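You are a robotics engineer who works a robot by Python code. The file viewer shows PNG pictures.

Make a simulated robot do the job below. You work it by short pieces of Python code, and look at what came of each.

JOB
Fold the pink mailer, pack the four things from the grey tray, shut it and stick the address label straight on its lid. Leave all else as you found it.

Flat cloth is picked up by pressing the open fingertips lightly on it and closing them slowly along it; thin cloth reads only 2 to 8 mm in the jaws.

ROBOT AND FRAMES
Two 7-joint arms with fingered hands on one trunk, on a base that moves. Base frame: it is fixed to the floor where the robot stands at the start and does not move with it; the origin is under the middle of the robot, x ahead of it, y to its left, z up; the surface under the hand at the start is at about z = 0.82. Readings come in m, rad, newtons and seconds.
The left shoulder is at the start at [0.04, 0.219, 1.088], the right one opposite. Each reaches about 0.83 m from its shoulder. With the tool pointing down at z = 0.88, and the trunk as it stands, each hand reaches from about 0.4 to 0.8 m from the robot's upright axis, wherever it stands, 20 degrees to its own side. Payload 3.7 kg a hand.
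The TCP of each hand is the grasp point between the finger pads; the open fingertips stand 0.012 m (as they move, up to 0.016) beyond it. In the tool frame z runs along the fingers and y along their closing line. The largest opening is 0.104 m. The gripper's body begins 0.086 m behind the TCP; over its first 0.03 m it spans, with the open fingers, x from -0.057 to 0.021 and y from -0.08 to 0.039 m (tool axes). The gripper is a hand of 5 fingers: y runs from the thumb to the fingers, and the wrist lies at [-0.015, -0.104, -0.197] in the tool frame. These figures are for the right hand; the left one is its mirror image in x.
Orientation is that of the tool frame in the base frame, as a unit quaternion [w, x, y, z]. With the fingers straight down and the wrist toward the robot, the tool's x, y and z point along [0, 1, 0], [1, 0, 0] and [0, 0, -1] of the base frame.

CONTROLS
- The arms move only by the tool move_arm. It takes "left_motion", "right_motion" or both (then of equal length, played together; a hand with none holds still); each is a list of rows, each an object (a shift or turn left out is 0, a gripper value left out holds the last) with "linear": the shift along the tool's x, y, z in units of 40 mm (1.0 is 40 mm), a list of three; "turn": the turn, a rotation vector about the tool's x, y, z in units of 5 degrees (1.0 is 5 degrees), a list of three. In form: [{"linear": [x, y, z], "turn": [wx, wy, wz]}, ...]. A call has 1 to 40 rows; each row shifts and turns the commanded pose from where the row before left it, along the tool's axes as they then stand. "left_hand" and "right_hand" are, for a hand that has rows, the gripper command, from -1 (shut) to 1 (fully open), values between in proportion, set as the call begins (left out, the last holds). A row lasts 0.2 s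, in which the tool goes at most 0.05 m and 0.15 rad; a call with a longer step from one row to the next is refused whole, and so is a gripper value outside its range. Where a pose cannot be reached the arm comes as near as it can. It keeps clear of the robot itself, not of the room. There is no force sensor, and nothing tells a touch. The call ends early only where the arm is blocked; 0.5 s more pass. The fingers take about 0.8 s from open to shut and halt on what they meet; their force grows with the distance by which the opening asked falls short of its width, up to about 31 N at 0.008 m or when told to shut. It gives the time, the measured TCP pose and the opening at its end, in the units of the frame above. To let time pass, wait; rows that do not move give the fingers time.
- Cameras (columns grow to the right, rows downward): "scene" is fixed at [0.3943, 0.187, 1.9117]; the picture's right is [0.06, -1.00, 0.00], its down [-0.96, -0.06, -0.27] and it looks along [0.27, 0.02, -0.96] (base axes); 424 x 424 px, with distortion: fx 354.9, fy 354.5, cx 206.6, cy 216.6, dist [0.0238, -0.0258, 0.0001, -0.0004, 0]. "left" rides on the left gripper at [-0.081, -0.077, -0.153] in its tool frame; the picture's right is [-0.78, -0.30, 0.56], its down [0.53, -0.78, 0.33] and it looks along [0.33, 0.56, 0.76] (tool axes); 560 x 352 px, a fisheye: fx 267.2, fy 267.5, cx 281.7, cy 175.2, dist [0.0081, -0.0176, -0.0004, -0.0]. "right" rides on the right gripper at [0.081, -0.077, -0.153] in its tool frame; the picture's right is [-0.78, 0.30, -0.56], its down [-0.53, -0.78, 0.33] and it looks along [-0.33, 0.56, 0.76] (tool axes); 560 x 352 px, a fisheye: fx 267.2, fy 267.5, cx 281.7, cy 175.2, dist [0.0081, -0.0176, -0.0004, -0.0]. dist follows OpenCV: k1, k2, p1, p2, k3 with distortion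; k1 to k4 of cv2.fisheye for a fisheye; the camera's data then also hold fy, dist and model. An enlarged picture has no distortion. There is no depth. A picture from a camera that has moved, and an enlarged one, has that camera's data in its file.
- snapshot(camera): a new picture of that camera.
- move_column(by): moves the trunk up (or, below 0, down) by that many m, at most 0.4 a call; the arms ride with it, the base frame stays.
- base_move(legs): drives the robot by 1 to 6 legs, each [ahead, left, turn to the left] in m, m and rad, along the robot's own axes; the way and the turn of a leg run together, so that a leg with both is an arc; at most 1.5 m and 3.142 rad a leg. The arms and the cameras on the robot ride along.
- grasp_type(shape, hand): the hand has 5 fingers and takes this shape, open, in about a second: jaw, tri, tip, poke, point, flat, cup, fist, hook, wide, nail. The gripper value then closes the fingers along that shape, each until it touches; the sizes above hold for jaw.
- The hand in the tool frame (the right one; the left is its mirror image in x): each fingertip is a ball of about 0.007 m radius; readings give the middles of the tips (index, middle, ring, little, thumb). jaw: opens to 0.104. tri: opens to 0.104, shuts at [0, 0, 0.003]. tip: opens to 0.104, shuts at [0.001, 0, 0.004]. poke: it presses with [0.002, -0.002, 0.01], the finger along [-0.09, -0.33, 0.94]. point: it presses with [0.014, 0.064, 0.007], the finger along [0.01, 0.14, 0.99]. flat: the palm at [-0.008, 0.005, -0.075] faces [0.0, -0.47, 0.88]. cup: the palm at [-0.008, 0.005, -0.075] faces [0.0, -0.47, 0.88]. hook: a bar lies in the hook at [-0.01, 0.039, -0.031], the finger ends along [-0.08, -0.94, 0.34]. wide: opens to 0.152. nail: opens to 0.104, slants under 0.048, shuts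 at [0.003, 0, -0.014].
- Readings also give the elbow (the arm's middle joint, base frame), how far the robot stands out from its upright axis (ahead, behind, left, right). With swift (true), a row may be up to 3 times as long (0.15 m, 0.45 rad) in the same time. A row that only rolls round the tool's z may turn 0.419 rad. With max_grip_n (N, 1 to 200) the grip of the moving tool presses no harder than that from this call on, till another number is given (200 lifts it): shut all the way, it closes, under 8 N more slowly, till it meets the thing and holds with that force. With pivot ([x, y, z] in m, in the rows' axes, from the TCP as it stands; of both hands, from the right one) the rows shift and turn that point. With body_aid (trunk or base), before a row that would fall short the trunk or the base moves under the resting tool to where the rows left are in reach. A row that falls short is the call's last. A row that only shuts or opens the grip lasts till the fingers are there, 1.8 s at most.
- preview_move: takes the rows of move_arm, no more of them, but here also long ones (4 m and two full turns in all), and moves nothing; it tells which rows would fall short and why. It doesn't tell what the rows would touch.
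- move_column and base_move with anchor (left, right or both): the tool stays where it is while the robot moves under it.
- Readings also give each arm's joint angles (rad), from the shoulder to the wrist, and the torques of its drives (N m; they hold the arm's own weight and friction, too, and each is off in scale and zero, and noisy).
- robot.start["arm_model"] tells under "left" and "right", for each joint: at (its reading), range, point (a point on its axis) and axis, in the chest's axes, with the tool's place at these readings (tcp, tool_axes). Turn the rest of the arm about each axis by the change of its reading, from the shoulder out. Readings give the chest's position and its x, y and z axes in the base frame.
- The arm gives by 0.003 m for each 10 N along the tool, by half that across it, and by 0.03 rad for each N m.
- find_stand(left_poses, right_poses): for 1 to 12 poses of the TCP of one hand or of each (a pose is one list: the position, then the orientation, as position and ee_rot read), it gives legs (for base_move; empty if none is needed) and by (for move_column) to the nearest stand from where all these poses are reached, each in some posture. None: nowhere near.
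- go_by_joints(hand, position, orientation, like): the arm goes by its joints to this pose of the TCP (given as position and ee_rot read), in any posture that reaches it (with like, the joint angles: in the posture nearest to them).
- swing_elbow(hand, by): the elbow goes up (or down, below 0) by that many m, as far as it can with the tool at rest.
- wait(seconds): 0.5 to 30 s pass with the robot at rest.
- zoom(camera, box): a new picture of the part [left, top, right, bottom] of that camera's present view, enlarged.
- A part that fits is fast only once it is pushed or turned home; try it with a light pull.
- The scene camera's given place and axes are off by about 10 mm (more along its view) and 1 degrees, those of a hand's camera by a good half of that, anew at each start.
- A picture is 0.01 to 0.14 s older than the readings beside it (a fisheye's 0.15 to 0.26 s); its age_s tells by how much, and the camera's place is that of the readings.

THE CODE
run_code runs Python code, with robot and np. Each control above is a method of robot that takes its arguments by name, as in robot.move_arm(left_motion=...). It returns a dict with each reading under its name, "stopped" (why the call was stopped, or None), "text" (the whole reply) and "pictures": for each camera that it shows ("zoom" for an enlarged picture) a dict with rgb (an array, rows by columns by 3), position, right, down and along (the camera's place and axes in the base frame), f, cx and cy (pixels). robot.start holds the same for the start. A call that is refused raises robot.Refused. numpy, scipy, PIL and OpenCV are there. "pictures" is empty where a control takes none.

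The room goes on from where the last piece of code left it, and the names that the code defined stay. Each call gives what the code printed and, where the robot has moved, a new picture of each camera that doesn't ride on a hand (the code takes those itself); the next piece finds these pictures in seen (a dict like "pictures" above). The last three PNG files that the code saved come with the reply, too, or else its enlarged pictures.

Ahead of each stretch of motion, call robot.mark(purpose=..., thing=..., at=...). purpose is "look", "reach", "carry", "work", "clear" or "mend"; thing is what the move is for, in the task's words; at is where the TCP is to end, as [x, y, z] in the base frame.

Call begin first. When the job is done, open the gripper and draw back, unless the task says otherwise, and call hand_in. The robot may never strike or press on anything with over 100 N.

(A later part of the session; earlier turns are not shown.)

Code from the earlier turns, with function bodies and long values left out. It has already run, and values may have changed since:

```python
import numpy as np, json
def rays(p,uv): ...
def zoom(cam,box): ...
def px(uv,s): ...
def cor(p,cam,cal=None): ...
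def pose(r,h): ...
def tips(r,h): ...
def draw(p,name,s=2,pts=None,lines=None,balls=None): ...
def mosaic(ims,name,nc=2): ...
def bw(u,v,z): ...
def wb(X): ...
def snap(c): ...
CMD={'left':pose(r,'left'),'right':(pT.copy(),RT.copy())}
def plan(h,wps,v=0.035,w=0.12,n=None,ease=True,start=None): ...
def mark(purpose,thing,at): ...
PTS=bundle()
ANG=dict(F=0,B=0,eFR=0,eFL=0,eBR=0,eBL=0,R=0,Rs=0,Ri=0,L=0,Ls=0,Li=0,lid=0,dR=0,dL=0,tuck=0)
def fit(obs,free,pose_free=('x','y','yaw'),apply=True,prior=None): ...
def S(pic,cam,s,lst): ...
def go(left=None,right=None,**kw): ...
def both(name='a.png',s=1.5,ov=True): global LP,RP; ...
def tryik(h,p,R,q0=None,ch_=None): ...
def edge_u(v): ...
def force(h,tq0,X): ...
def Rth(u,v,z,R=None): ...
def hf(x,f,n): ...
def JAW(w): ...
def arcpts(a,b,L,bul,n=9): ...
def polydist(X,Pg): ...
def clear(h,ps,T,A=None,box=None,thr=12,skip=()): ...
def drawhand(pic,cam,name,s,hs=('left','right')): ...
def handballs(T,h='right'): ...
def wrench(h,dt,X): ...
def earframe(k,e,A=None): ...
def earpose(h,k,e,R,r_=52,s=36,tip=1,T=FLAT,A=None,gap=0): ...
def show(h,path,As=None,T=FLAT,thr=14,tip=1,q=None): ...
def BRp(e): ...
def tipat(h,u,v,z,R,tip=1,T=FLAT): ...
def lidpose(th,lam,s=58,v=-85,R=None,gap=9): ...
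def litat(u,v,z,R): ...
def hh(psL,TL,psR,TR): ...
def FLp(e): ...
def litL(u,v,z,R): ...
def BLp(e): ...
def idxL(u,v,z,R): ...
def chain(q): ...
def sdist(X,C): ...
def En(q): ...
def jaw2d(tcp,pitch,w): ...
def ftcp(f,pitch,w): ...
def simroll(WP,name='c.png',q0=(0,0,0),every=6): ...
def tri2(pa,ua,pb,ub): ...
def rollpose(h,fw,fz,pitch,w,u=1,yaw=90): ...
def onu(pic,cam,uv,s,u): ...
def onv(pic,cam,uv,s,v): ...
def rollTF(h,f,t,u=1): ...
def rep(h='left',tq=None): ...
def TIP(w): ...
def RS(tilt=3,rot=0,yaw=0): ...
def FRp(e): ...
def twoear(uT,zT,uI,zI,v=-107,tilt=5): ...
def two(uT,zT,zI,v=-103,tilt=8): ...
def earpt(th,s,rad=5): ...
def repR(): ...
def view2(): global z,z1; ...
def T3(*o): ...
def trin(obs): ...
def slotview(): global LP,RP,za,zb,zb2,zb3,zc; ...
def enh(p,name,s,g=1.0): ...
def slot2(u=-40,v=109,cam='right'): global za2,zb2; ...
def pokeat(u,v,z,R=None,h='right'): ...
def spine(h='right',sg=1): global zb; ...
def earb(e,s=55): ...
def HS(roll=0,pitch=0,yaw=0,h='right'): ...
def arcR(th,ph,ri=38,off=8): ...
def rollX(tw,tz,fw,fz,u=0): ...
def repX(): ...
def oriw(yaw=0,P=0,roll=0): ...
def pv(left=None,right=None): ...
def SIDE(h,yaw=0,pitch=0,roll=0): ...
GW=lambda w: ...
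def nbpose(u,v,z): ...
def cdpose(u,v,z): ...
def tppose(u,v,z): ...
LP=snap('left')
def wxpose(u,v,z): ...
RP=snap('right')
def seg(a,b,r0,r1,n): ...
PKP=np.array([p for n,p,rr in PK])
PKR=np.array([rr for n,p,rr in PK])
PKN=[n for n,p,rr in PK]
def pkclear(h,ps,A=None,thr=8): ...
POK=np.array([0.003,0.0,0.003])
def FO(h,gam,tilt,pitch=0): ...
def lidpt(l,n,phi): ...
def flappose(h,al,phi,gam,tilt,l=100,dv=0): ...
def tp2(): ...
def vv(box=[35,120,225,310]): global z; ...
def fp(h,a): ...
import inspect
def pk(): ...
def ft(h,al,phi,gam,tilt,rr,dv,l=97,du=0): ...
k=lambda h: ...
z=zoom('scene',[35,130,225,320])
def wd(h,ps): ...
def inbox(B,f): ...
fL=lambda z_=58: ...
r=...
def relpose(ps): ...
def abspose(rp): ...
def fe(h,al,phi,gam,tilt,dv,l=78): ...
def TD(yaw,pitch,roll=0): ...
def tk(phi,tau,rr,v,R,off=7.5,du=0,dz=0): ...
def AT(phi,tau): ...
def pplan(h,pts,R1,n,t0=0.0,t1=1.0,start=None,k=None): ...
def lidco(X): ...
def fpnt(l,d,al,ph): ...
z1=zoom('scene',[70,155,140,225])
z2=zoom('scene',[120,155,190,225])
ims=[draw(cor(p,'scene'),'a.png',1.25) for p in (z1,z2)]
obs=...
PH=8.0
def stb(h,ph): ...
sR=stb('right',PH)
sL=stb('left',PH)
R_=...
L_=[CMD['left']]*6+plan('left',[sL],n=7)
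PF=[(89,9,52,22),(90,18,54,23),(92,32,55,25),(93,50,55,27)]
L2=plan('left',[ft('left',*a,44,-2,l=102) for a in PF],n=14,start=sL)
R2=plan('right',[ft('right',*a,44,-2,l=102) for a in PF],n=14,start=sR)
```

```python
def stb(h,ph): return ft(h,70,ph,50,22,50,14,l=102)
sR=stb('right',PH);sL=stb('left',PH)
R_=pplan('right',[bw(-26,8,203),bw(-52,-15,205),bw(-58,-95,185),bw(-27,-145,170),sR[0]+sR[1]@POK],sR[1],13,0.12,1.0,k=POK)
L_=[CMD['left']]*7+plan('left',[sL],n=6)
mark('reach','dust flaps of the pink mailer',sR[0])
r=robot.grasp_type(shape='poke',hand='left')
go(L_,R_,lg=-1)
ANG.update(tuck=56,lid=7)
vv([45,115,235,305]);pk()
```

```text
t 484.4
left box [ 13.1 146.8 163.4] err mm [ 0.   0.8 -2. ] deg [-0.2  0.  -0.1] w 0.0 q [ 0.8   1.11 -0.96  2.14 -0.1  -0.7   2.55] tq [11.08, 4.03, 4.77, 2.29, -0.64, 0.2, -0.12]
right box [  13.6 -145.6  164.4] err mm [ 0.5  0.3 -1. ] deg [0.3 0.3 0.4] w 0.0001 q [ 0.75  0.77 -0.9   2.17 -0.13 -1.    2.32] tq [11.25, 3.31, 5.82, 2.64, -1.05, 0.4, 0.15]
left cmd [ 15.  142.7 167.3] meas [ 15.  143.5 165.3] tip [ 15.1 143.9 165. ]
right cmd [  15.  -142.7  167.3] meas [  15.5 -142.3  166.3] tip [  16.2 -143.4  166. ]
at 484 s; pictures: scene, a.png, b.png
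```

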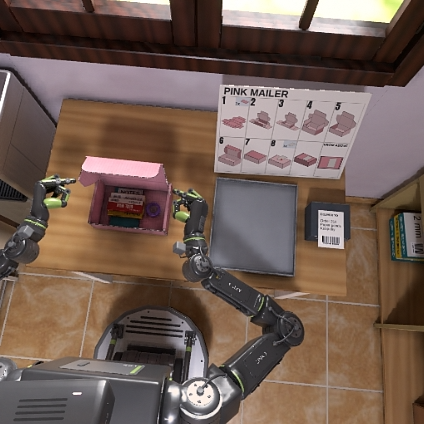

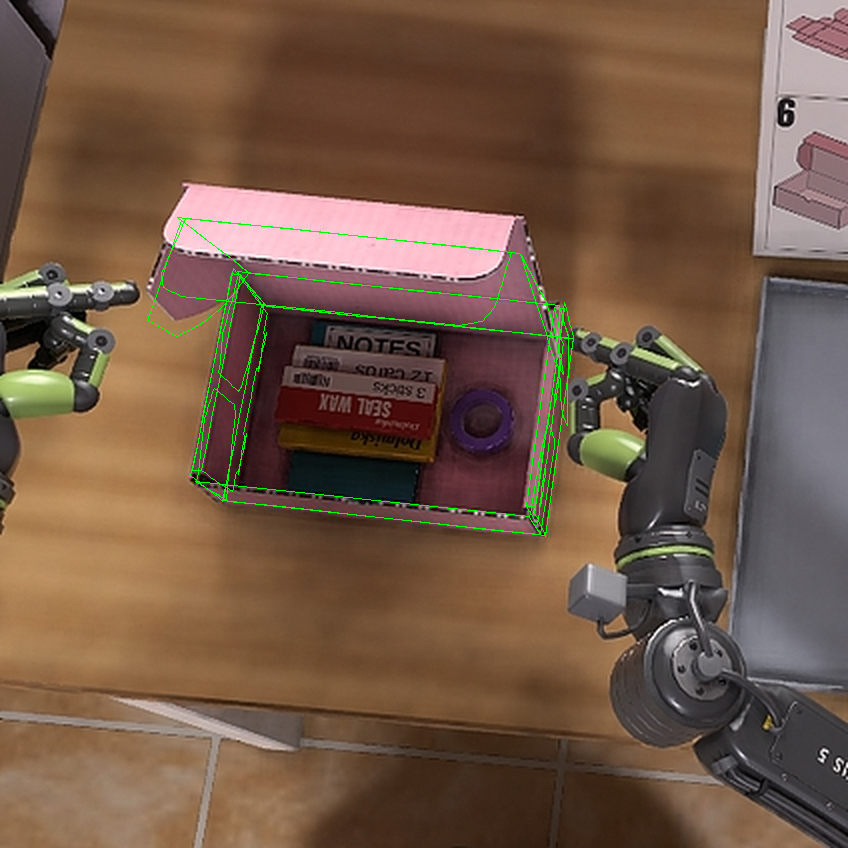

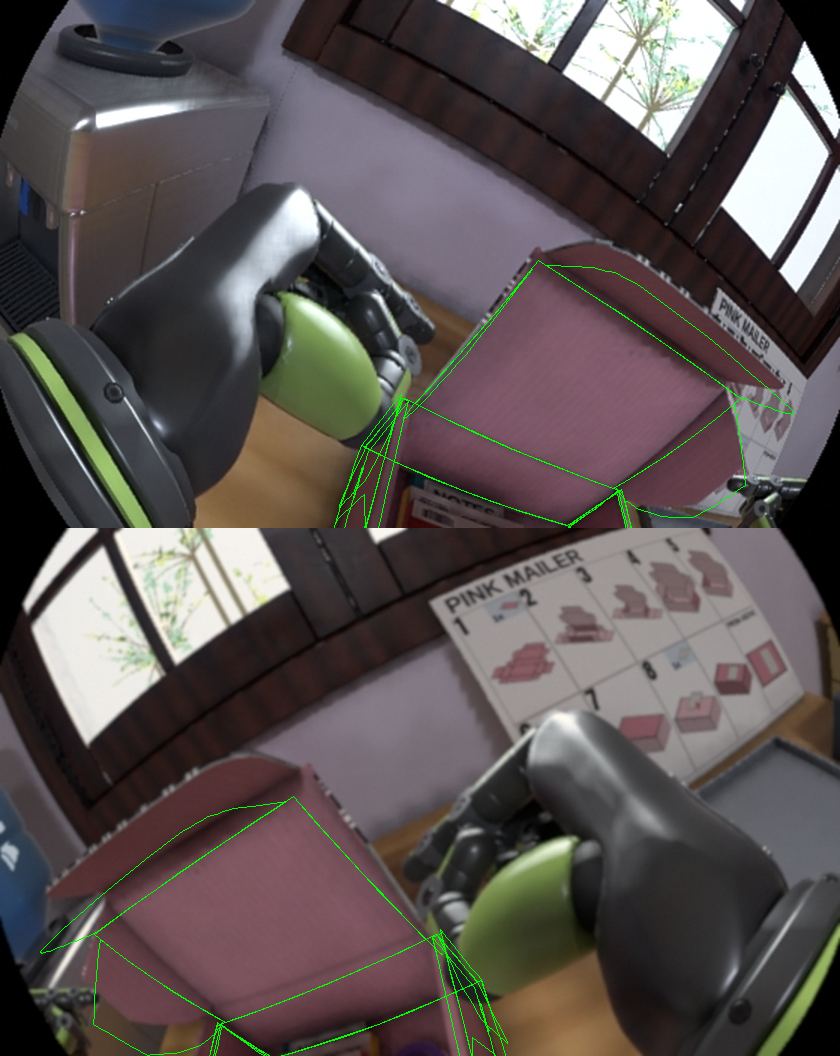

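```python
z1=zoom('scene',[70,150,140,220]);z2=zoom('scene',[120,150,190,220]);z3=zoom('scene',[70,195,140,265]);z4=zoom('scene',[120,195,190,265])
ims=[draw(cor(p,'scene'),'a.png',1.25) for p in (z1,z2,z3,z4)]
mosaic(ims,'a.png',2)
both('b.png',1.5,False)
```

```text
at 484 s; pictures: a.png, b.png
```

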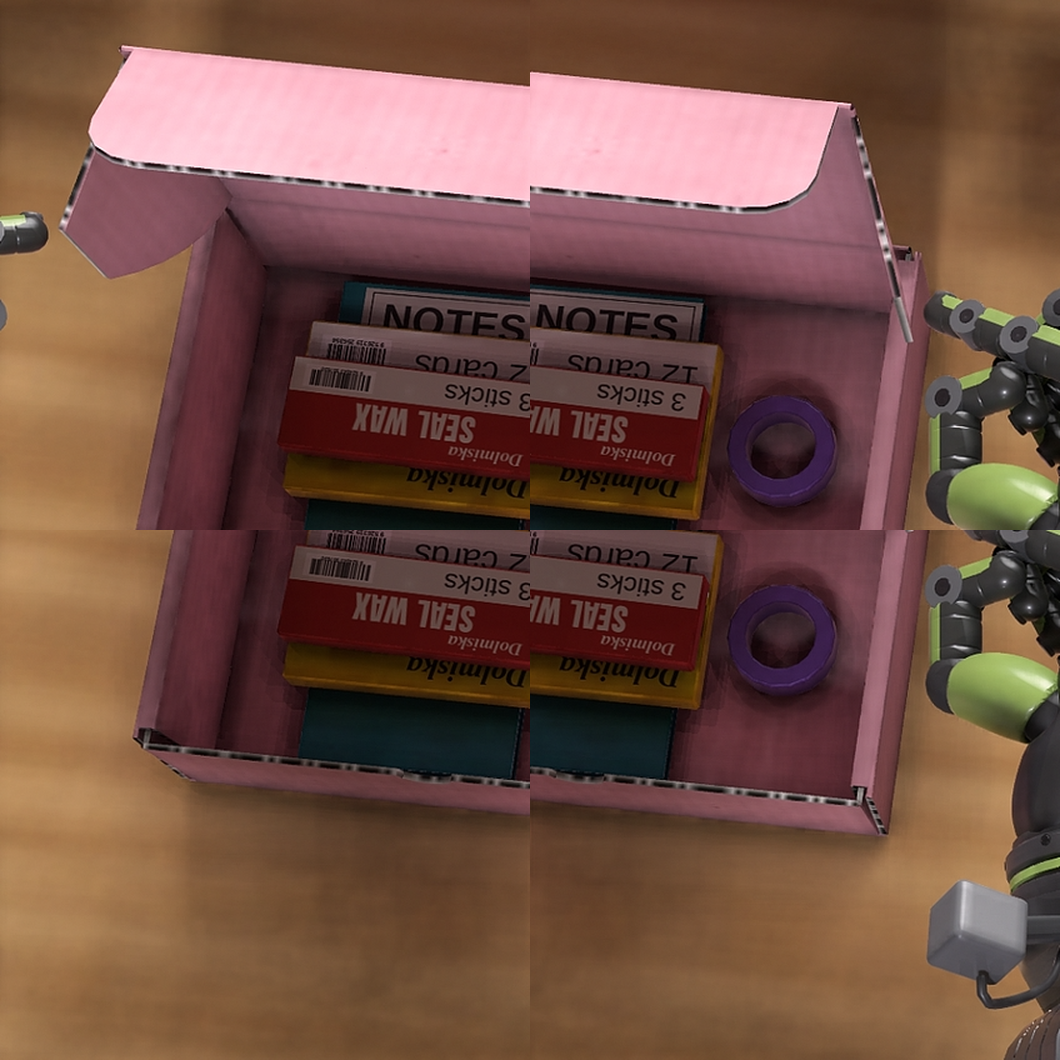

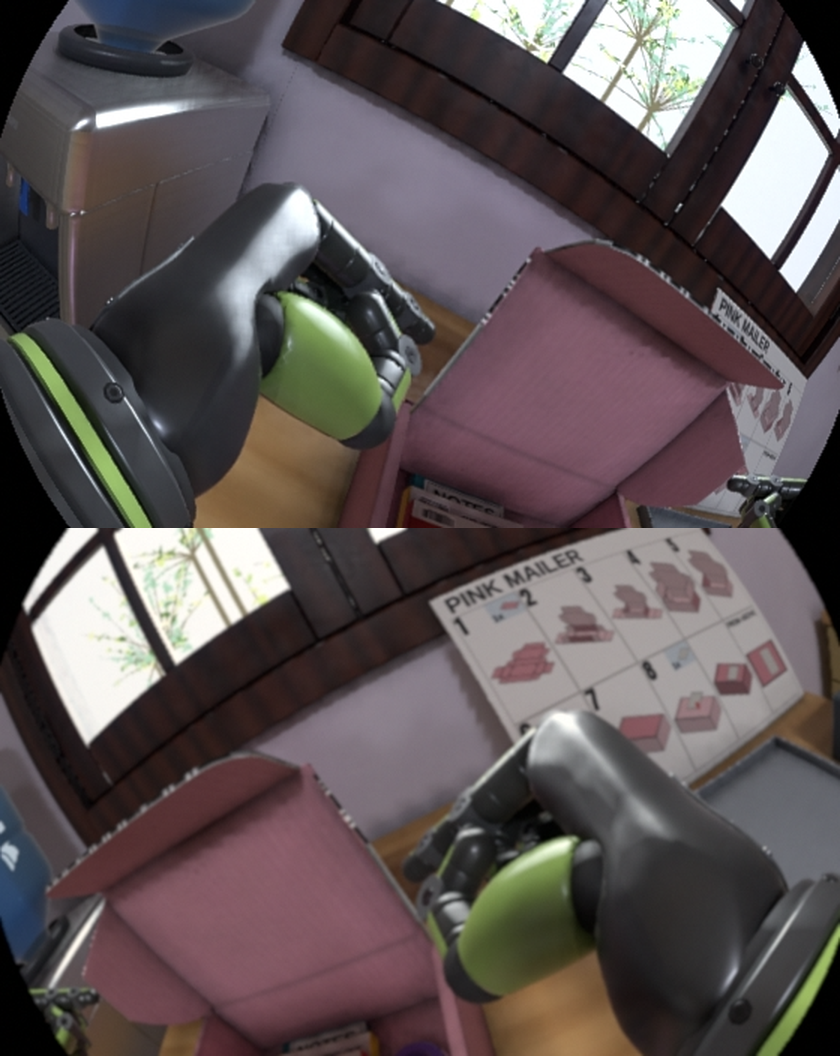

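```python
obs=S(z1,'scene',1.25,[((121,48),'lid',2),((62,228),'dL',5),((107,277),'dL',4),((200,172),'tuck',(3,4))])+S(z2,'scene',1.25,[((852-530,105),'lid',1),((899-530,300),'dR',5),((910-530,342),'dR',4),((910-530,249),'B',1),((700-530,207),'tuck',(3,4))])
obs+=S(z3,'scene',1.25,[((144,743-530),'F',2),((190,781-530),'F',3)])+S(z4,'scene',1.25,[((860-530,803-530),'F',1),((881-530,835-530),'F',0)])
obs+=S(LP,'left',1.5,[((537,247),'lid',2),((484,321),'dL',5),((728,383),'lid',1),((700,305),'tuck',(3,4))])+S(RP,'right',1.5,[((308,764-528),'lid',1),((371,843-528),'dR',5),((103,893-528),'lid',2),((85,974-528),'dL',5),((150,808-528),'tuck',(3,4))])
fit(obs,['lid','tuck','dL','dR','F'])
both('b.png',1.5,True);pk()
```

```text
{'lid': -3.7, 'tuck': 61.2, 'dL': 72.3, 'dR': 68.9, 'F': 88.1} {'c': array([0.7145, 0.4252, 0.8233]), 'yaw': np.float64(-3.340736755228505)} rms 5.98
left cmd [ 15.9 144.  167.3] meas [ 15.9 144.9 165.3] tip [ 16.  145.3 165. ]
right cmd [  18.3 -141.3  167.3] meas [  18.8 -141.   166.3] tip [  19.5 -142.   166. ]
at 484 s; pictures: b.png
```

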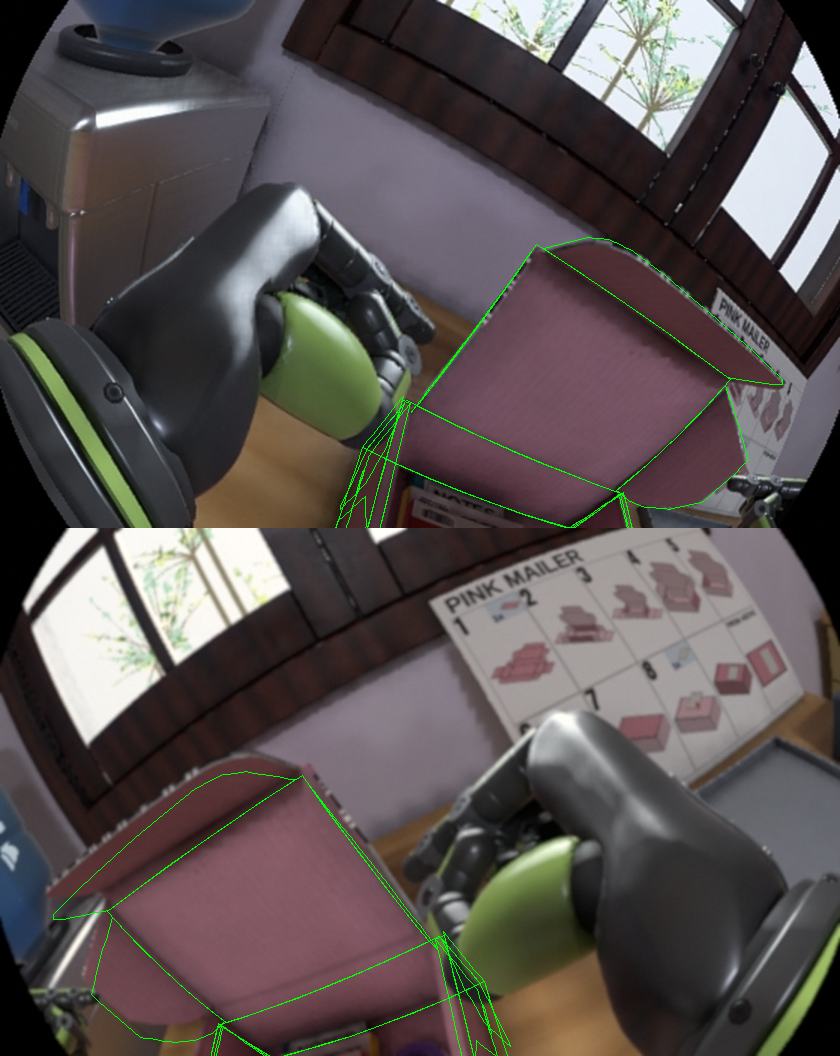

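```python
fit([o for o in obs if o[0]!='right'],['lid','tuck','dL','dR','F'])
pk()
zz=zoom('scene',[50,160,200,230])
tp_=[(np.array(tips(r,h))[i],0.0065) for h in('left','right') for i in (0,4)]
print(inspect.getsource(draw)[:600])
print(RP.get('age_s'),LP.get('age_s'),np.round(RP['position'],4),np.round(pose(r,'right')[0]+pose(r,'right')[1]@[0.081,-0.077,-0.153],4))
RP2=snap('right');print(np.round(RP2['position'],4),np.round(RP2['along'],3),np.round(RP['along'],3),np.round(pose(r,'right')[1]@[-0.33,0.56,0.76],3))
print([k for k in PTS])
```

```text
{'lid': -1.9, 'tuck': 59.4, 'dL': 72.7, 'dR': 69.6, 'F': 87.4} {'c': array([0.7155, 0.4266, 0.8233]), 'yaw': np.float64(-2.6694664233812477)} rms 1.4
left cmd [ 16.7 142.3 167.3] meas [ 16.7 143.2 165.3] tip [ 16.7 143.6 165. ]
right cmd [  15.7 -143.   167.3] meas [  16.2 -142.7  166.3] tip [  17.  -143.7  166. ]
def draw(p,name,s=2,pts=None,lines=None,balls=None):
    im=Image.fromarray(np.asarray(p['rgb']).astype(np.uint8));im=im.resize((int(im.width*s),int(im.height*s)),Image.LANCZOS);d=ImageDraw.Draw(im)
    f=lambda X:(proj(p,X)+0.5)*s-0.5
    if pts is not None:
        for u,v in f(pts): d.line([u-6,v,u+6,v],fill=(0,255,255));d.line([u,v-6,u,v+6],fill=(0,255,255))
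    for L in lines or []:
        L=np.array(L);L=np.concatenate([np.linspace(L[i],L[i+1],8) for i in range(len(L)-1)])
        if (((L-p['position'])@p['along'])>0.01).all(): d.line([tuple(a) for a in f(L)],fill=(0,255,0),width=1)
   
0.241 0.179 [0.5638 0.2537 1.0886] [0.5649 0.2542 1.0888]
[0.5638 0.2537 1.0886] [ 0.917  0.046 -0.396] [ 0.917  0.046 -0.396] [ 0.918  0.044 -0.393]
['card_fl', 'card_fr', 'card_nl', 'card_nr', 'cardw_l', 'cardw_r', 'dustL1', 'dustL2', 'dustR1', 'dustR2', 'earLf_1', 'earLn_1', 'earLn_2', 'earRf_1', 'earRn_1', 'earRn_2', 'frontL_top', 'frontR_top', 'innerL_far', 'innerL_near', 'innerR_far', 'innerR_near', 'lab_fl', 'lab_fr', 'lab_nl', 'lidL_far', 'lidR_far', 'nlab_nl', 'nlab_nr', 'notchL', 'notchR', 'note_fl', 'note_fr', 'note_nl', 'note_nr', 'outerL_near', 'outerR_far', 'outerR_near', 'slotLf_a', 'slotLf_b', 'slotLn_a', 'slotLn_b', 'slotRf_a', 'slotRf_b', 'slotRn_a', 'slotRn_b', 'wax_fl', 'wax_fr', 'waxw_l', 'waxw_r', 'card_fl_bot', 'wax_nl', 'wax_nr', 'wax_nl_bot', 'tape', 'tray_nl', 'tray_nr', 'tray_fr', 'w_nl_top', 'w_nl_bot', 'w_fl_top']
at 484 s; pictures: 1129_zoom.png
```

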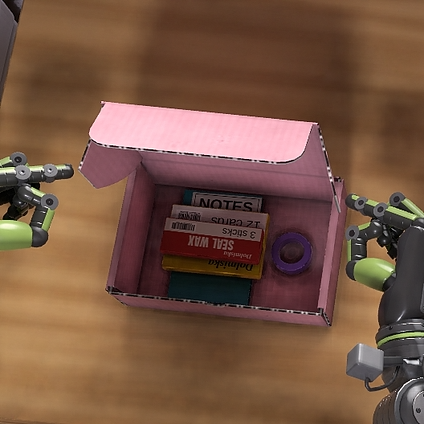

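```python
DV={'left':-3.0,'right':-2.0}
def fq(h,al,ph,g_,tl,dv=0,dz=0):
    p,R=ft(h,al,ph,g_,tl,46,DV[h]+dv,l=102);return p+[0,0,(dz+(1.5 if h=='left' else 0.5))/1000],R
W=[(71,-0.6,51,22,11),(78,-0.3,52,22,0),(89,2,53,22,0),(90,15,54,23,0,-1.5)]
L_=plan('left',[fq('left',*a) for a in W],n=10);R_=plan('right',[fq('right',*a) for a in W],n=10)
print([pkclear('right',p,{},8) for p in R_[:5]])
mark('work','press the dust flaps in and lower the lid of the pink mailer',R_[-1][0])
go(L_,R_)
ANG.update(dL=90,dR=90,lid=13.7)
vv([45,115,235,305]);pk()
```

```text
['', '', 'dR/idxT:7', 'dR/idxT:0 dR/th:5', 'dR/idxT:-6 dR/idx:0 dR/th:6']
t 486.7
left box [  1.4 114.3 157.4] err mm [0.6 1.8 0.1] deg [-0.2 -0.2 -0.2] w 0.0 q [ 0.81  1.07 -0.98  2.17 -0.05 -0.73  2.47] tq [11.76, 2.81, 4.78, 1.86, -0.55, 0.55, -0.18]
right box [   0.5 -112.2  158.1] err mm [-0.2  1.2  1.8] deg [ 0.1 -0.   0.1] w 0.0001 q [ 0.77  0.72 -0.95  2.18 -0.11 -1.02  2.28] tq [11.51, 2.25, 5.17, 2.32, -0.89, 0.65, 0.1]
left cmd [  2.5 109.  159.1] meas [  3.1 110.9 159.2] tip [  2.5 111.2 159. ]
right cmd [   2.5 -110.   158.1] meas [   2.3 -108.8  159.9] tip [   1.9 -109.   159.2]
at 487 s; pictures: scene, a.png, b.png
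```

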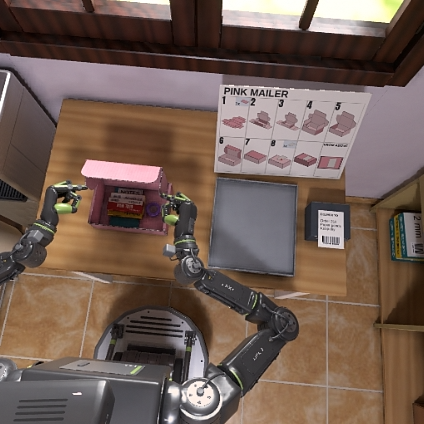

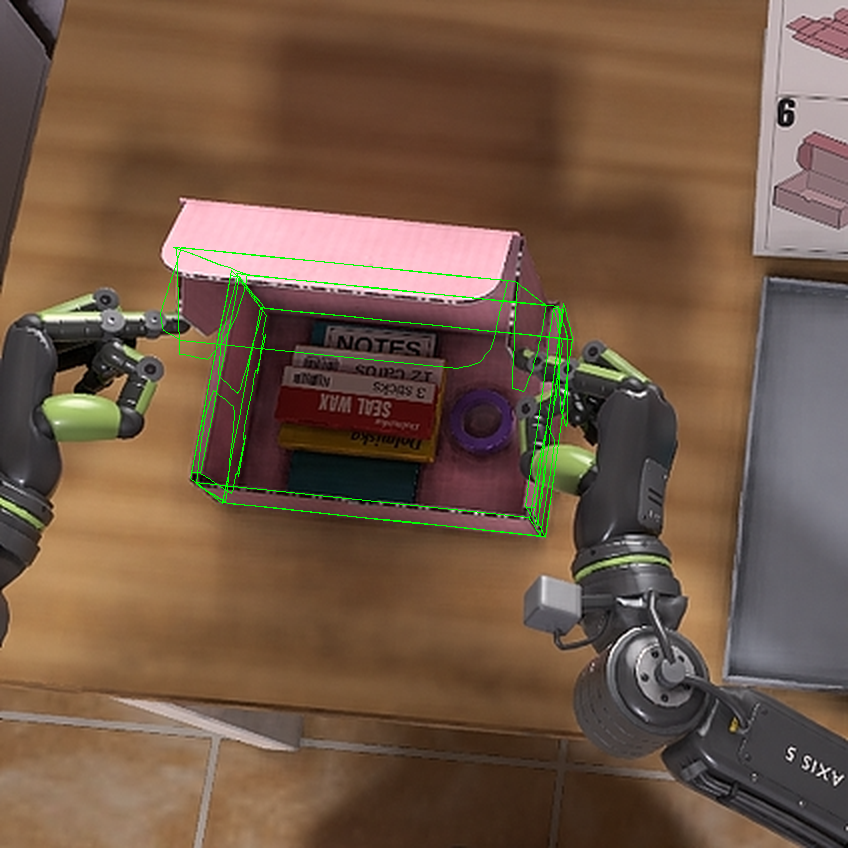

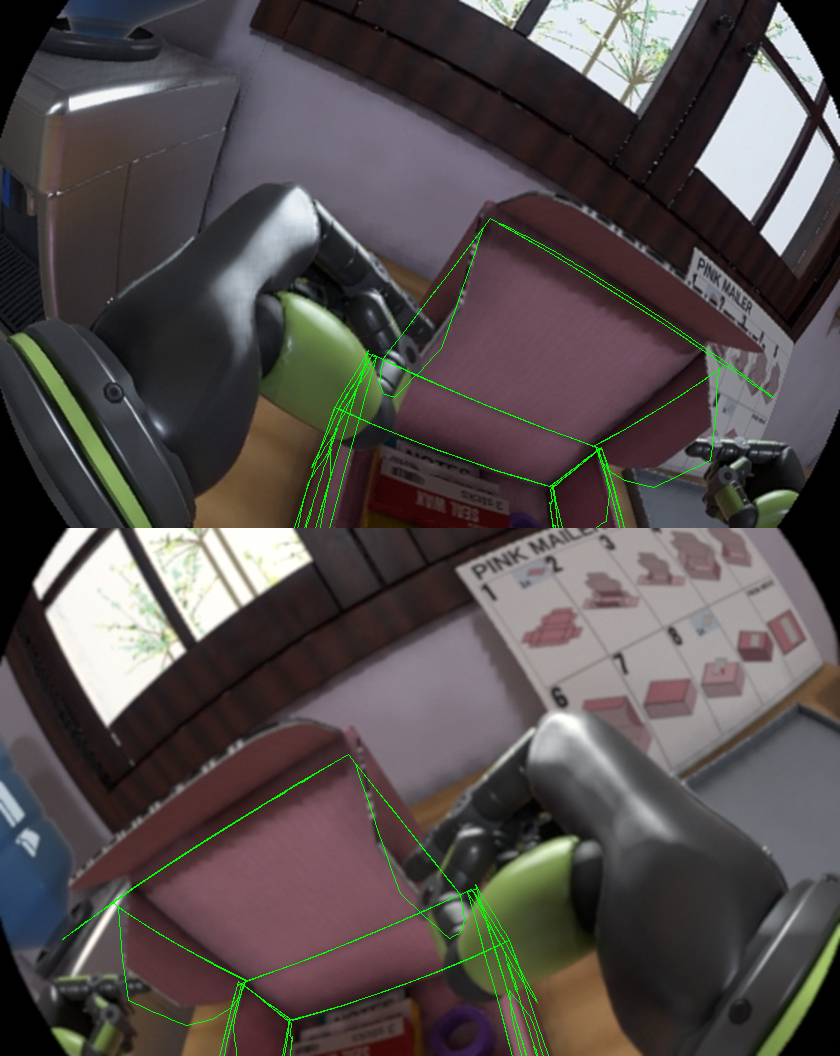

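```python
obs=S(z,'scene',2,[((181,199),'lid',2),((521,233),'lid',1),((194,479),'F',2),((563,305),'B',1),((300,281),'tuck',(3,4)),((440,298),'tuck',(3,4)),((207,335),'dL',4)])
obs+=S(LP,'left',1.5,[((490,203),'lid',2),((708,348),'lid',1)])
fit(obs,['lid','tuck','dL'])
for h in('left','right'): print(lidco(np.array(tips(r,h))[0]))
def fc(h,al,ph,g_,tl,dv=0,dz=0,rr=15,l=116):
    p,R=ft(h,al,ph,g_,tl,rr,dv+(-1.2 if h=='left' else 0.7),l=l);return p+[0,0,(dz+(1.0 if h=='left' else 0))/1000],R
for g_,tl in ((55,20),(62,20),(70,20),(66,10)):
    print(g_,tl,[pkclear('right',fc('right',al,ph,g_,tl,dv),dict(dR=al,lid=ph-1.3),12) for al,ph,dv in((70,0,9),(70,0,0),(88,0,0),(88,50,0))])
    P=[[fc(h,70,0,g_,tl,9),fc(h,88,0,g_,tl,-3),fc(h,88,25,g_,tl,-3),fc(h,88,52,g_,tl,-3)] for h in('left','right')]
    print(pv(plan('left',P[0],n=20),plan('right',P[1],n=20)))
```

```text
{'lid': 3.4, 'tuck': 53.3, 'dL': 90.4} {'c': array([0.718 , 0.426 , 0.8233]), 'yaw': np.float64(-3.141981154092422)} rms 3.05
{'l': np.float64(92.3), 'n': np.float64(66.9), 'v': np.float64(111.8), 'r': np.float64(22.5), 'off': np.float64(-81.7)}
{'l': np.float64(92.5), 'n': np.float64(65.6), 'v': np.float64(-108.4), 'r': np.float64(21.6), 'off': np.float64(-80.8)}
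55 20 ['dR/th:6 dR/idxT:9', 'dR/idxT:0 dR/th:1 lid/idxT:10 dR/idx:11', 'dR/idxT:0 dR/th:6 lid/idxT:9', 'dR/idxT:0 lid/idxT:9']
every row is in reach
62 20 ['dR/idxT:9 dR/th:10', 'dR/idxT:0 dR/th:3 lid/idxT:10 dR/idx:12', 'dR/idxT:0 dR/th:9 lid/idxT:9', 'dR/idxT:0 lid/idxT:9']
every row is in reach
70 20 ['dR/idxT:9', 'dR/idxT:0 dR/th:6 lid/idxT:10', 'dR/idxT:0 lid/idxT:9', 'dR/idxT:0 lid/idxT:9']
every row is in reach
66 10 ['dR/idxT:9', 'dR/idxT:0 dR/th:5 lid/idxT:10', 'dR/idxT:0 lid/idxT:9', 'dR/idxT:0 lid/idxT:9']
every row is in reach
at 487 s; pictures: scene
```

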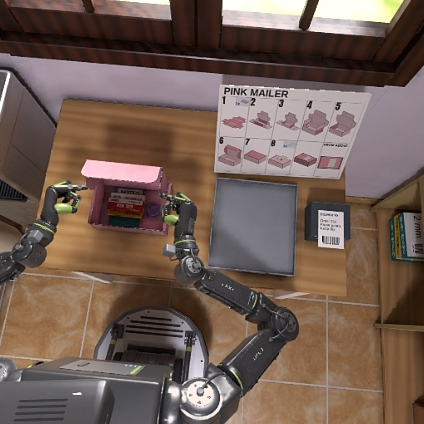

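```python
def pkb(h):
    p,R=pose(r,h);X=p+(PKP*([-1,1,1] if h=='left' else 1))@R.T
    return [(X[i],PKR[i]) for i in range(len(PKN)) if PKN[i] in('th','idxT','idx')]
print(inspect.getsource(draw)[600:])
za=zoom('scene',[50,170,100,220]);zb=zoom('scene',[150,180,200,230]);zc=zoom('left',[440,270,560,352]);zd=zoom('right',[0,280,110,352])
ims=[draw(cor(za,'scene'),'a.png',1.25,balls=pkb('left')),draw(cor(zb,'scene'),'a.png',1.25,balls=pkb('right')),draw(cor(zc,'left'),'a.png',0.94,balls=pkb('right')),draw(cor(zd,'right'),'a.png',0.94,balls=pkb('left'))]
mosaic(ims,'a.png',2)
```

```text
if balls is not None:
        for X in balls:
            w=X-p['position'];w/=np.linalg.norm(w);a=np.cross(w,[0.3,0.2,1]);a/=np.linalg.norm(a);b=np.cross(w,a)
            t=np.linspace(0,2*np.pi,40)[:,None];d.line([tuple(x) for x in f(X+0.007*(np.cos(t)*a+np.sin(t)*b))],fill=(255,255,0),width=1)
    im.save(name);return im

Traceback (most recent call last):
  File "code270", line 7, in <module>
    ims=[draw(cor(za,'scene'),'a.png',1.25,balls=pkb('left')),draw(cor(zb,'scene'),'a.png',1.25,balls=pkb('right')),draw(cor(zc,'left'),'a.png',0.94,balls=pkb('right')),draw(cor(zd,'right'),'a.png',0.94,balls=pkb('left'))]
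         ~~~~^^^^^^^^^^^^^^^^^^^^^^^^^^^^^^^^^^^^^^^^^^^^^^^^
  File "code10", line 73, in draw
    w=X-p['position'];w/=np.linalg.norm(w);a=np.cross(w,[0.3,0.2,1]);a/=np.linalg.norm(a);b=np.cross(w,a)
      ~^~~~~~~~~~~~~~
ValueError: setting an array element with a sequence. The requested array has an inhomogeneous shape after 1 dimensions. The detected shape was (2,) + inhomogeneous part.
at 487 s; pictures: 1143_zoom.png, 1144_zoom.png, 1145_zoom.png
```

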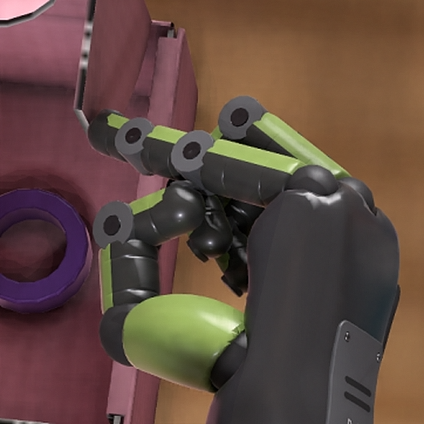

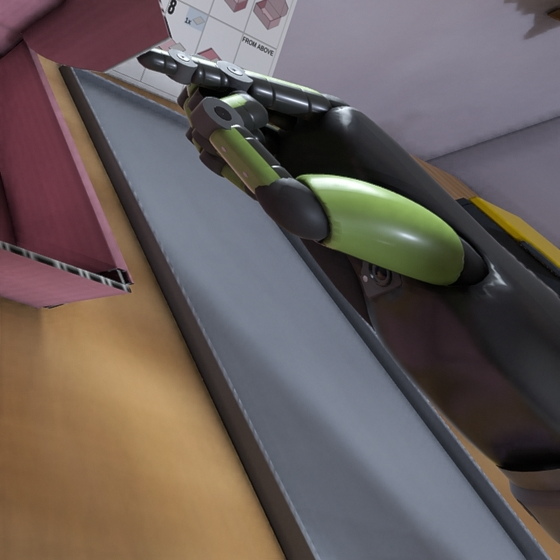

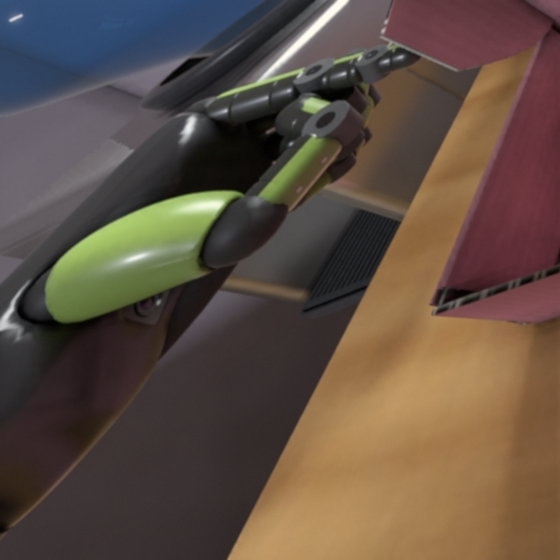

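```python
pb=lambda h:[x for x,_ in pkb(h)]
ims=[draw(cor(za,'scene'),'a.png',1.25,balls=pb('left')),draw(cor(zb,'scene'),'a.png',1.25,balls=pb('right')),draw(cor(zc,'left'),'a.png',0.946,balls=pb('right')),draw(cor(zd,'right'),'a.png',0.946,balls=pb('left'))]
mosaic(ims,'a.png',2)
for h in('left','right'): print(h,np.round([wb(x) for x in pb(h)]).tolist())
```

```text
left [[-0.0, 111.0, 159.0], [-5.0, 124.0, 166.0], [-7.0, 132.0, 170.0], [-9.0, 140.0, 174.0], [-11.0, 148.0, 178.0], [-11.0, 148.0, 178.0], [-14.0, 158.0, 183.0], [-18.0, 167.0, 188.0], [-22.0, 177.0, 193.0], [-25.0, 187.0, 198.0], [-22.0, 138.0, 183.0], [-26.0, 127.0, 179.0], [-30.0, 116.0, 175.0], [-30.0, 116.0, 175.0], [-42.0, 118.0, 175.0], [-54.0, 121.0, 176.0], [-66.0, 123.0, 176.0], [-66.0, 123.0, 176.0], [-71.0, 140.0, 180.0], [-76.0, 156.0, 183.0], [-81.0, 173.0, 187.0]]
right [[1.0, -108.0, 160.0], [-3.0, -121.0, 166.0], [-5.0, -129.0, 170.0], [-7.0, -137.0, 175.0], [-9.0, -145.0, 179.0], [-9.0, -145.0, 179.0], [-12.0, -155.0, 184.0], [-16.0, -165.0, 189.0], [-20.0, -174.0, 193.0], [-23.0, -184.0, 198.0], [-21.0, -135.0, 184.0], [-25.0, -124.0, 180.0], [-29.0, -113.0, 176.0], [-29.0, -113.0, 176.0], [-41.0, -116.0, 176.0], [-53.0, -118.0, 177.0], [-65.0, -121.0, 177.0], [-65.0, -121.0, 177.0], [-70.0, -137.0, 181.0], [-74.0, -154.0, 184.0], [-79.0, -171.0, 188.0]]
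at 487 s; pictures: a.png
```

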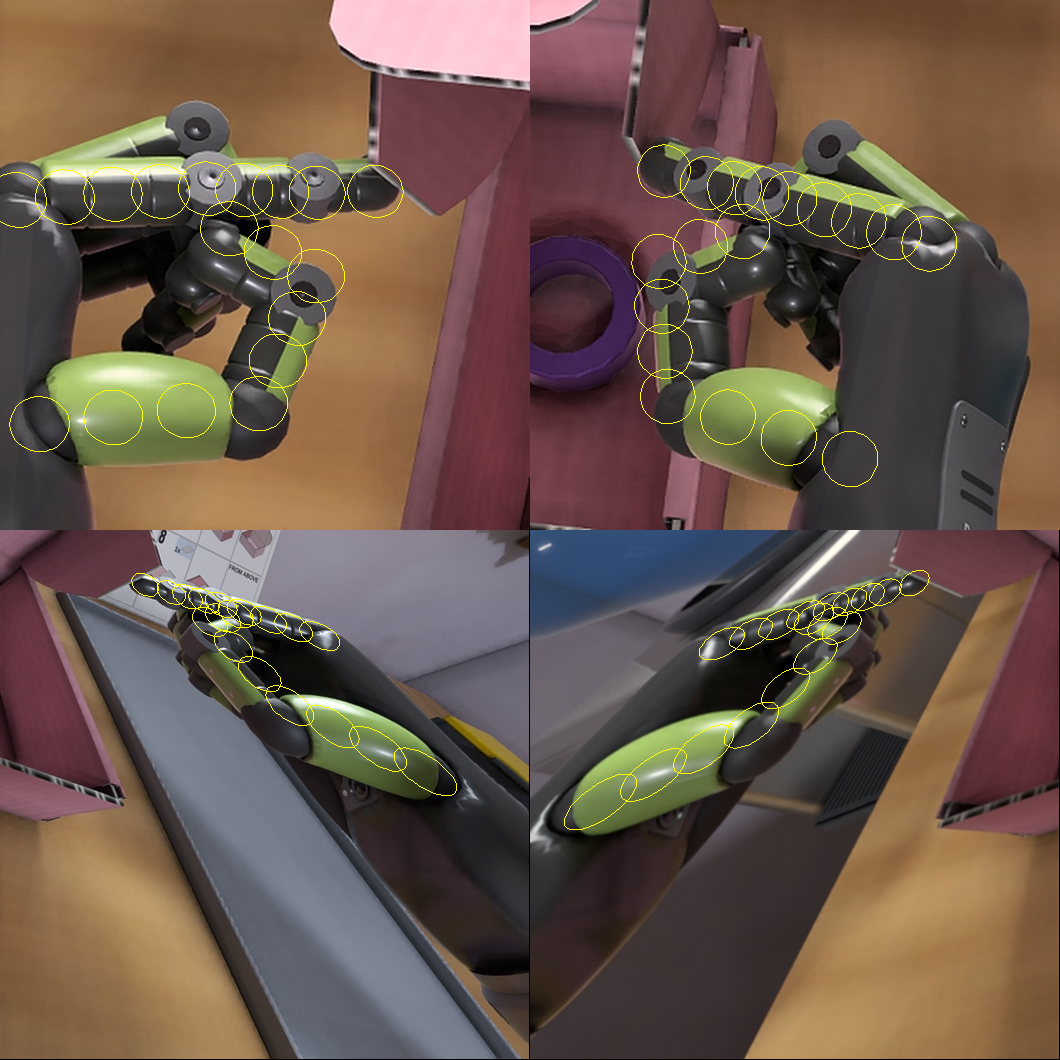

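```python
def tr2(a,b):
    A=np.zeros((3,3));B=np.zeros(3)
    for pic,cam,uv,s in (a,b):
        p=cor(pic,cam);d=rays(p,px(uv,s))[0];Mx=np.eye(3)-np.outer(d,d);A+=Mx;B+=Mx@p['position']
    X=np.linalg.solve(A,B);p=cor(a[0],a[1]);d=rays(p,px(a[2],a[3]))[0];w=X-p['position']
    return X,np.linalg.norm(w-d*(w@d))*2000
for h,prs in (('right',[((670-530,281),(207,637-530)),((688-530,425),(278,732-530)),((705-530,168),(171,591-530))]),('left',[((304,290),(838-530,645-530)),((254,426),(762-530,756-530)),((314,179),(882-530,587-530))])):
    p,R=pose(r,h)
    for a,b in prs:
        X,e=tr2((zb if h=='right' else za,'scene',a,1.25),(zc if h=='right' else zd,'left' if h=='right' else 'right',b,0.946))
        print(h,np.round((X-p)@R*1000*([-1,1,1] if h=='left' else 1),1),round(e,1))
    print(np.round((np.array(tips(r,h))-p)@R*1000*([-1,1,1] if h=='left' else 1),1).tolist())
```

```text
right [  7.9 -21.1 -24.6] 1.4
right [ -0.5 -47.3 -51.5] 1.8
right [ 5.   6.9 -9.8] 3.2
[[2.3, -0.4, 2.9], [-9.0, -3.9, -46.9], [-24.5, -6.2, -56.0], [-36.8, -8.7, -61.8], [5.8, -2.6, -41.6]]
left [  8.7 -19.5 -27. ] 2.2
left [ -1.2 -46.4 -52.6] 3.4
left [  7.3   7.7 -11.2] 1.2
[[2.6, -0.4, 2.4], [-8.3, -3.1, -47.0], [-25.6, -7.4, -55.8], [-37.7, -8.4, -60.9], [5.8, -2.6, -40.5]]
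at 487 s; pictures: none, as the robot has not moved
```

```python
I=[i for i in range(len(PKN)) if PKN[i]=='th']
ch=np.array([[5.8,-2.6,-41],[3.5,-20.3,-25.8],[-0.8,-47,-52],[5,-25,-99]])/1000
PKP[I]=np.r_[np.linspace(ch[0],ch[1],3),np.linspace(ch[1],ch[2],4),np.linspace(ch[2],ch[3],4)];PKR[I]=np.array([6.5,7,7,7,7.5,8,9.5,9.5,13,15,16])/1000
def hk(h,ph,g_,tl,n=-9.5,v=101,l=92):
    u,z_=lidpt(l,n,ph);sg=1 if h=='left' else -1
    return pokeat(u,sg*(v+(-1.2 if h=='left' else 0.7)),z_+(1.0 if h=='left' else 0),FO(h,g_,tl),h)
def flapang(h,ps,ph):
    for al in range(66,125):
        s_=pkclear(h,ps,dict(dL=al,dR=al,lid=ph-1.3),0)
        if not any(t.startswith('d') and '/th' in t for t in s_.split()): return al
for g_ in (49,52,55):
    print(g_,[(ph,flapang('right',hk('right',ph,g_,22,v=101.7),ph),pkclear('right',hk('right',ph,g_,22,v=101.7),dict(dR=120,lid=ph-1.3,tuck=59),8)) for ph in (2,18,30)])
print(pkclear('right',hk('right',50,64,24,v=101.7,l=86),dict(dR=87,lid=48.7,tuck=59),12))
```

```text
49 [(2, 98, 'dR/idxT:2 lid/idxT:2 dR/idx:3 lid/idx:3'), (18, 98, 'dR/idxT:2 lid/idxT:2 dR/idx:4 lid/idx:4 dR/th:7'), (30, 100, 'dR/idxT:2 lid/idxT:2 dR/idx:5 lid/idx:5 dR/th:6')]
52 [(2, 94, 'dR/idxT:2 lid/idxT:2 dR/idx:3 lid/idx:3'), (18, 94, 'dR/idxT:2 lid/idxT:2 dR/idx:4 lid/idx:4'), (30, 95, 'dR/idxT:2 lid/idxT:2 dR/idx:5 lid/idx:5 dR/th:7')]
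55 [(2, 90, 'dR/idxT:2 lid/idxT:2 dR/idx:4 lid/idx:4'), (18, 90, 'dR/idxT:2 lid/idxT:2 dR/idx:5 lid/idx:5'), (30, 90, 'dR/idxT:2 lid/idxT:2 dR/idx:6 lid/idx:6 dR/th:8')]
dR/idxT:2 lid/idxT:2 dR/th:4 lid/th:6 dR/idx:9 lid/idx:9
at 487 s; pictures: none, as the robot has not moved
```

```python
def hookpath(h):
    sg=1 if h=='left' else -1;Rh=FO(h,53,22)
    return [pokeat(12,sg*128,161,Rh,h),pokeat(50,sg*140,164,Rh,h),hk(h,0,53,22,n=-12,v=128),hk(h,0,53,22,n=-12,v=104),hk(h,13,53,22,n=-7,v=100.5,l=90)]
L_=plan('left',hookpath('left'),n=14);R_=plan('right',hookpath('right'),n=14)
for p in R_: print(np.round(wb(p[0]+p[1]@POK)),pkclear('right',p,dict(dR=70,lid=0),8))
print(pv(L_,R_))
```

```text
[   2. -114.  159.] dR/idx:5
[   6. -121.  160.] dR/idxT:0 dR/idx:4
[  13. -129.  161.] dR/idxT:-5 dR/idx:7
[  24. -135.  162.] dR/idxT:4
[  37. -139.  163.] 
[  50. -140.  164.] 
[  65. -138.  164.] 
[  79. -134.  164.] 
[  85. -128.  164.] dR/th:7
[  86. -115.  164.] dR/th:-6
[  85. -104.  164.] dR/th:-8 dR/idxT:6 lid/idxT:6 dR/idx:7 lid/idx:7
[  76. -102.  164.] dR/th:-4 lid/idxT:-2 dR/idxT:-1 dR/idx:1 lid/idx:1
[  66. -101.  162.] dR/th:-5 dR/idx:-3 dR/idxT:-2 lid/idxT:-2 lid/idx:5
[  60. -101.  162.] dR/th:-7 dR/idx:-5 dR/idxT:0 lid/idxT:4
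every row is in reach
at 487 s; pictures: scene
```

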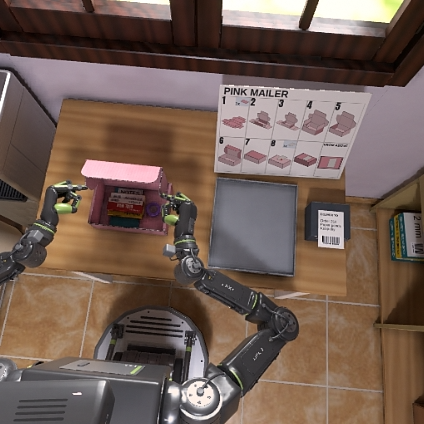

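```python
def hookpath(h):
    sg=1 if h=='left' else -1;Rh=FO(h,53,22)
    return [pokeat(7,sg*127,160,Rh,h),pokeat(18,sg*140,162,Rh,h),pokeat(52,sg*141,164,Rh,h),hk(h,0,53,22,n=-12,v=128),hk(h,0,53,22,n=-12,v=105),hk(h,13,53,22,n=-7,v=100.5,l=90)]
L_=plan('left',hookpath('left'),n=15);R_=plan('right',hookpath('right'),n=15)
mark('mend','hook the lid of the pink mailer and press its dust flaps in',R_[-1][0])
go(L_,R_)
ANG.update(dL=93,dR=93,lid=11.7,tuck=59)
vv([45,115,235,305]);pk()
```

```text
t 490.2
left box [ 57.4 101.6 160. ] err mm [-0.8 -1.  -0.9] deg [-0.4 -0.3 -0.3] w 0.0 q [ 0.93  0.92 -1.04  1.95 -0.02 -0.66  2.44] tq [14.14, 2.36, 4.66, 2.44, -0.41, 0.76, -0.15]
right box [  57.5 -103.4  161.8] err mm [-0.6  1.2  1.9] deg [0.2 0.1 0. ] w 0.0001 q [ 0.86  0.62 -0.95  1.97 -0.09 -0.93  2.27] tq [12.47, 1.87, 5.32, 3.03, -0.61, 0.72, 0.02]
left cmd [ 59.9  99.3 162.7] meas [ 59.1  98.3 161.9] tip [ 60.   99.5 161.2]
right cmd [  59.9 -101.2  161.7] meas [  59.3 -100.1  163.7] tip [  60.1 -100.6  163.5]
at 490 s; pictures: scene, a.png, b.png
```

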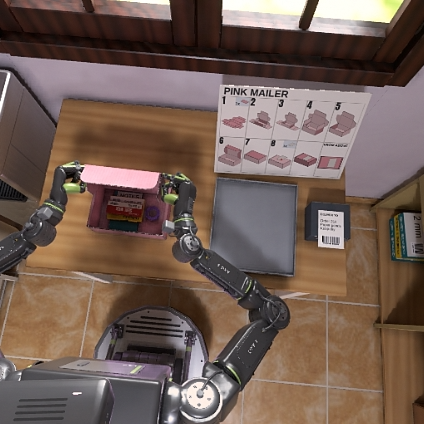

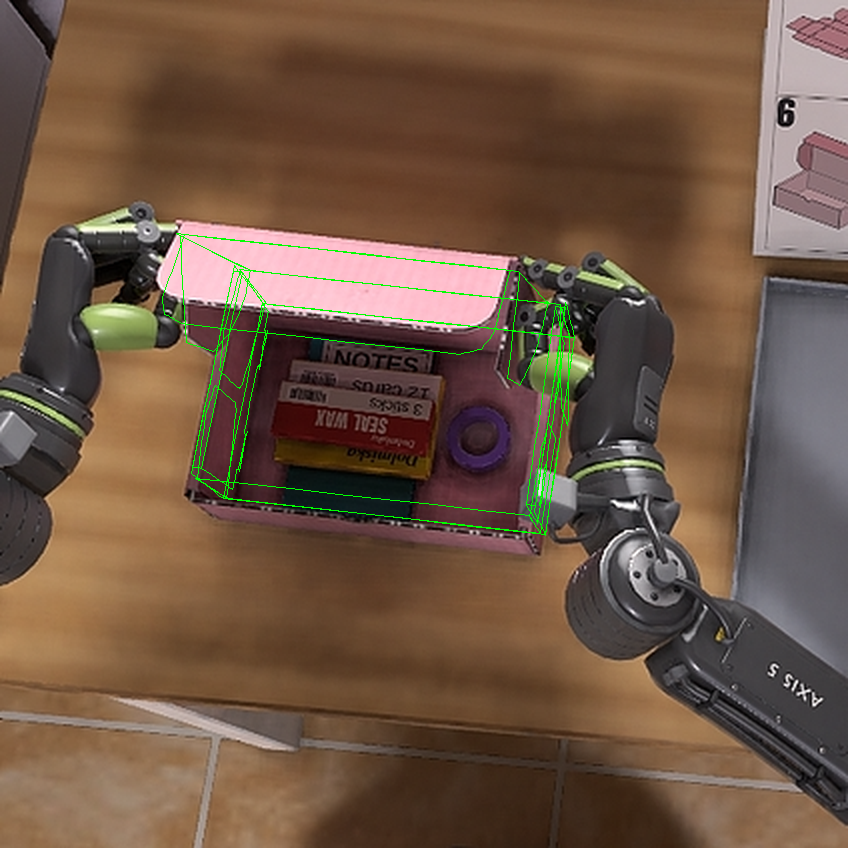

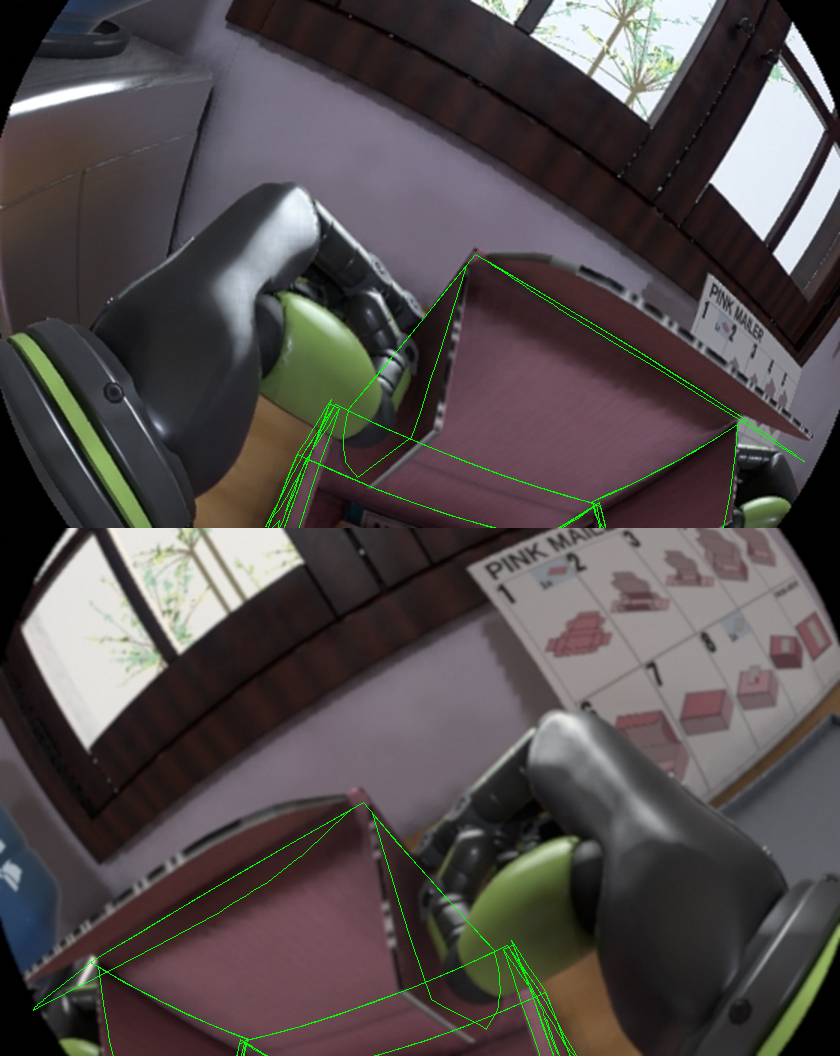

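```python
obs=S(z,'scene',2,[((178,221),'lid',2),((517,257),'lid',1),((189,499),'F',2),((528,537),'F',1),((300,313),'tuck',(3,4)),((440,327),'tuck',(3,4)),((501,372),'dR',5)])
obs+=S(LP,'left',1.5,[((476,250),'lid',2),((740,417),'lid',1),((437,433),'dL',5),((680,335),'tuck',(3,4))])+S(RP,'right',1.5,[((358,789-528),'lid',1),((93,955-528),'lid',2),((400,990-528),'dR',5)])
fit(obs,['lid','tuck','dL','dR'])
for h in('left','right'): print(lidco(np.array(tips(r,h))[0]))
W=[(13,53,22,-6.5,101,85),(24,54,22,-6,101,79),(36,58,23,-6,101,74)]
L_=plan('left',[hk('left',a,b,c,n=d,v=e,l=f) for a,b,c,d,e,f in W],n=8);R_=plan('right',[hk('right',a,b,c,n=d,v=e,l=f) for a,b,c,d,e,f in W],n=8)
for a,b,c,d,e,f in W+[(52,66,25,-6,101,70)]:
    p=hk('right',a,b,c,n=d,v=e,l=f);print(np.round(wb(p[0]+p[1]@POK)),flapang('right',p,a),pkclear('right',p,dict(dR=95,lid=a-1.3),20))
print(pv(L_,R_))
```

```text
{'lid': 4.0, 'tuck': 58.5, 'dL': 96.4, 'dR': 96.4} {'c': array([0.7039, 0.4268, 0.8233]), 'yaw': np.float64(-2.918457448339243)} rms 2.49
{'l': np.float64(88.3), 'n': np.float64(-9.2), 'v': np.float64(99.2), 'r': np.float64(-37.1), 'off': np.float64(-43.0)}
{'l': np.float64(90.6), 'n': np.float64(-8.7), 'v': np.float64(-100.9), 'r': np.float64(-35.4), 'off': np.float64(-41.3)}
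[  61. -102.  157.] 94 lid/idxT:-1 dR/idxT:0 dR/th:1 dR/idx:2 lid/idx:2 lid/th:18 dR/mid:20 lid/mid:20
[  47. -102.  147.] 93 lid/idxT:-2 dR/idxT:-1 dR/th:1 dR/idx:3 lid/idx:3 lid/th:16 dR/mid:20 lid/mid:20
[  35. -102.  136.] 87 lid/idxT:-2 dR/idxT:-1 dR/th:3 dR/idx:4 lid/idx:4 lid/th:11
[  22. -102.  120.] 66 lid/idxT:-2 dR/idxT:-1 dR/th:5 lid/th:6 dR/idx:7 lid/idx:7
every row is in reach
at 490 s; pictures: scene
```

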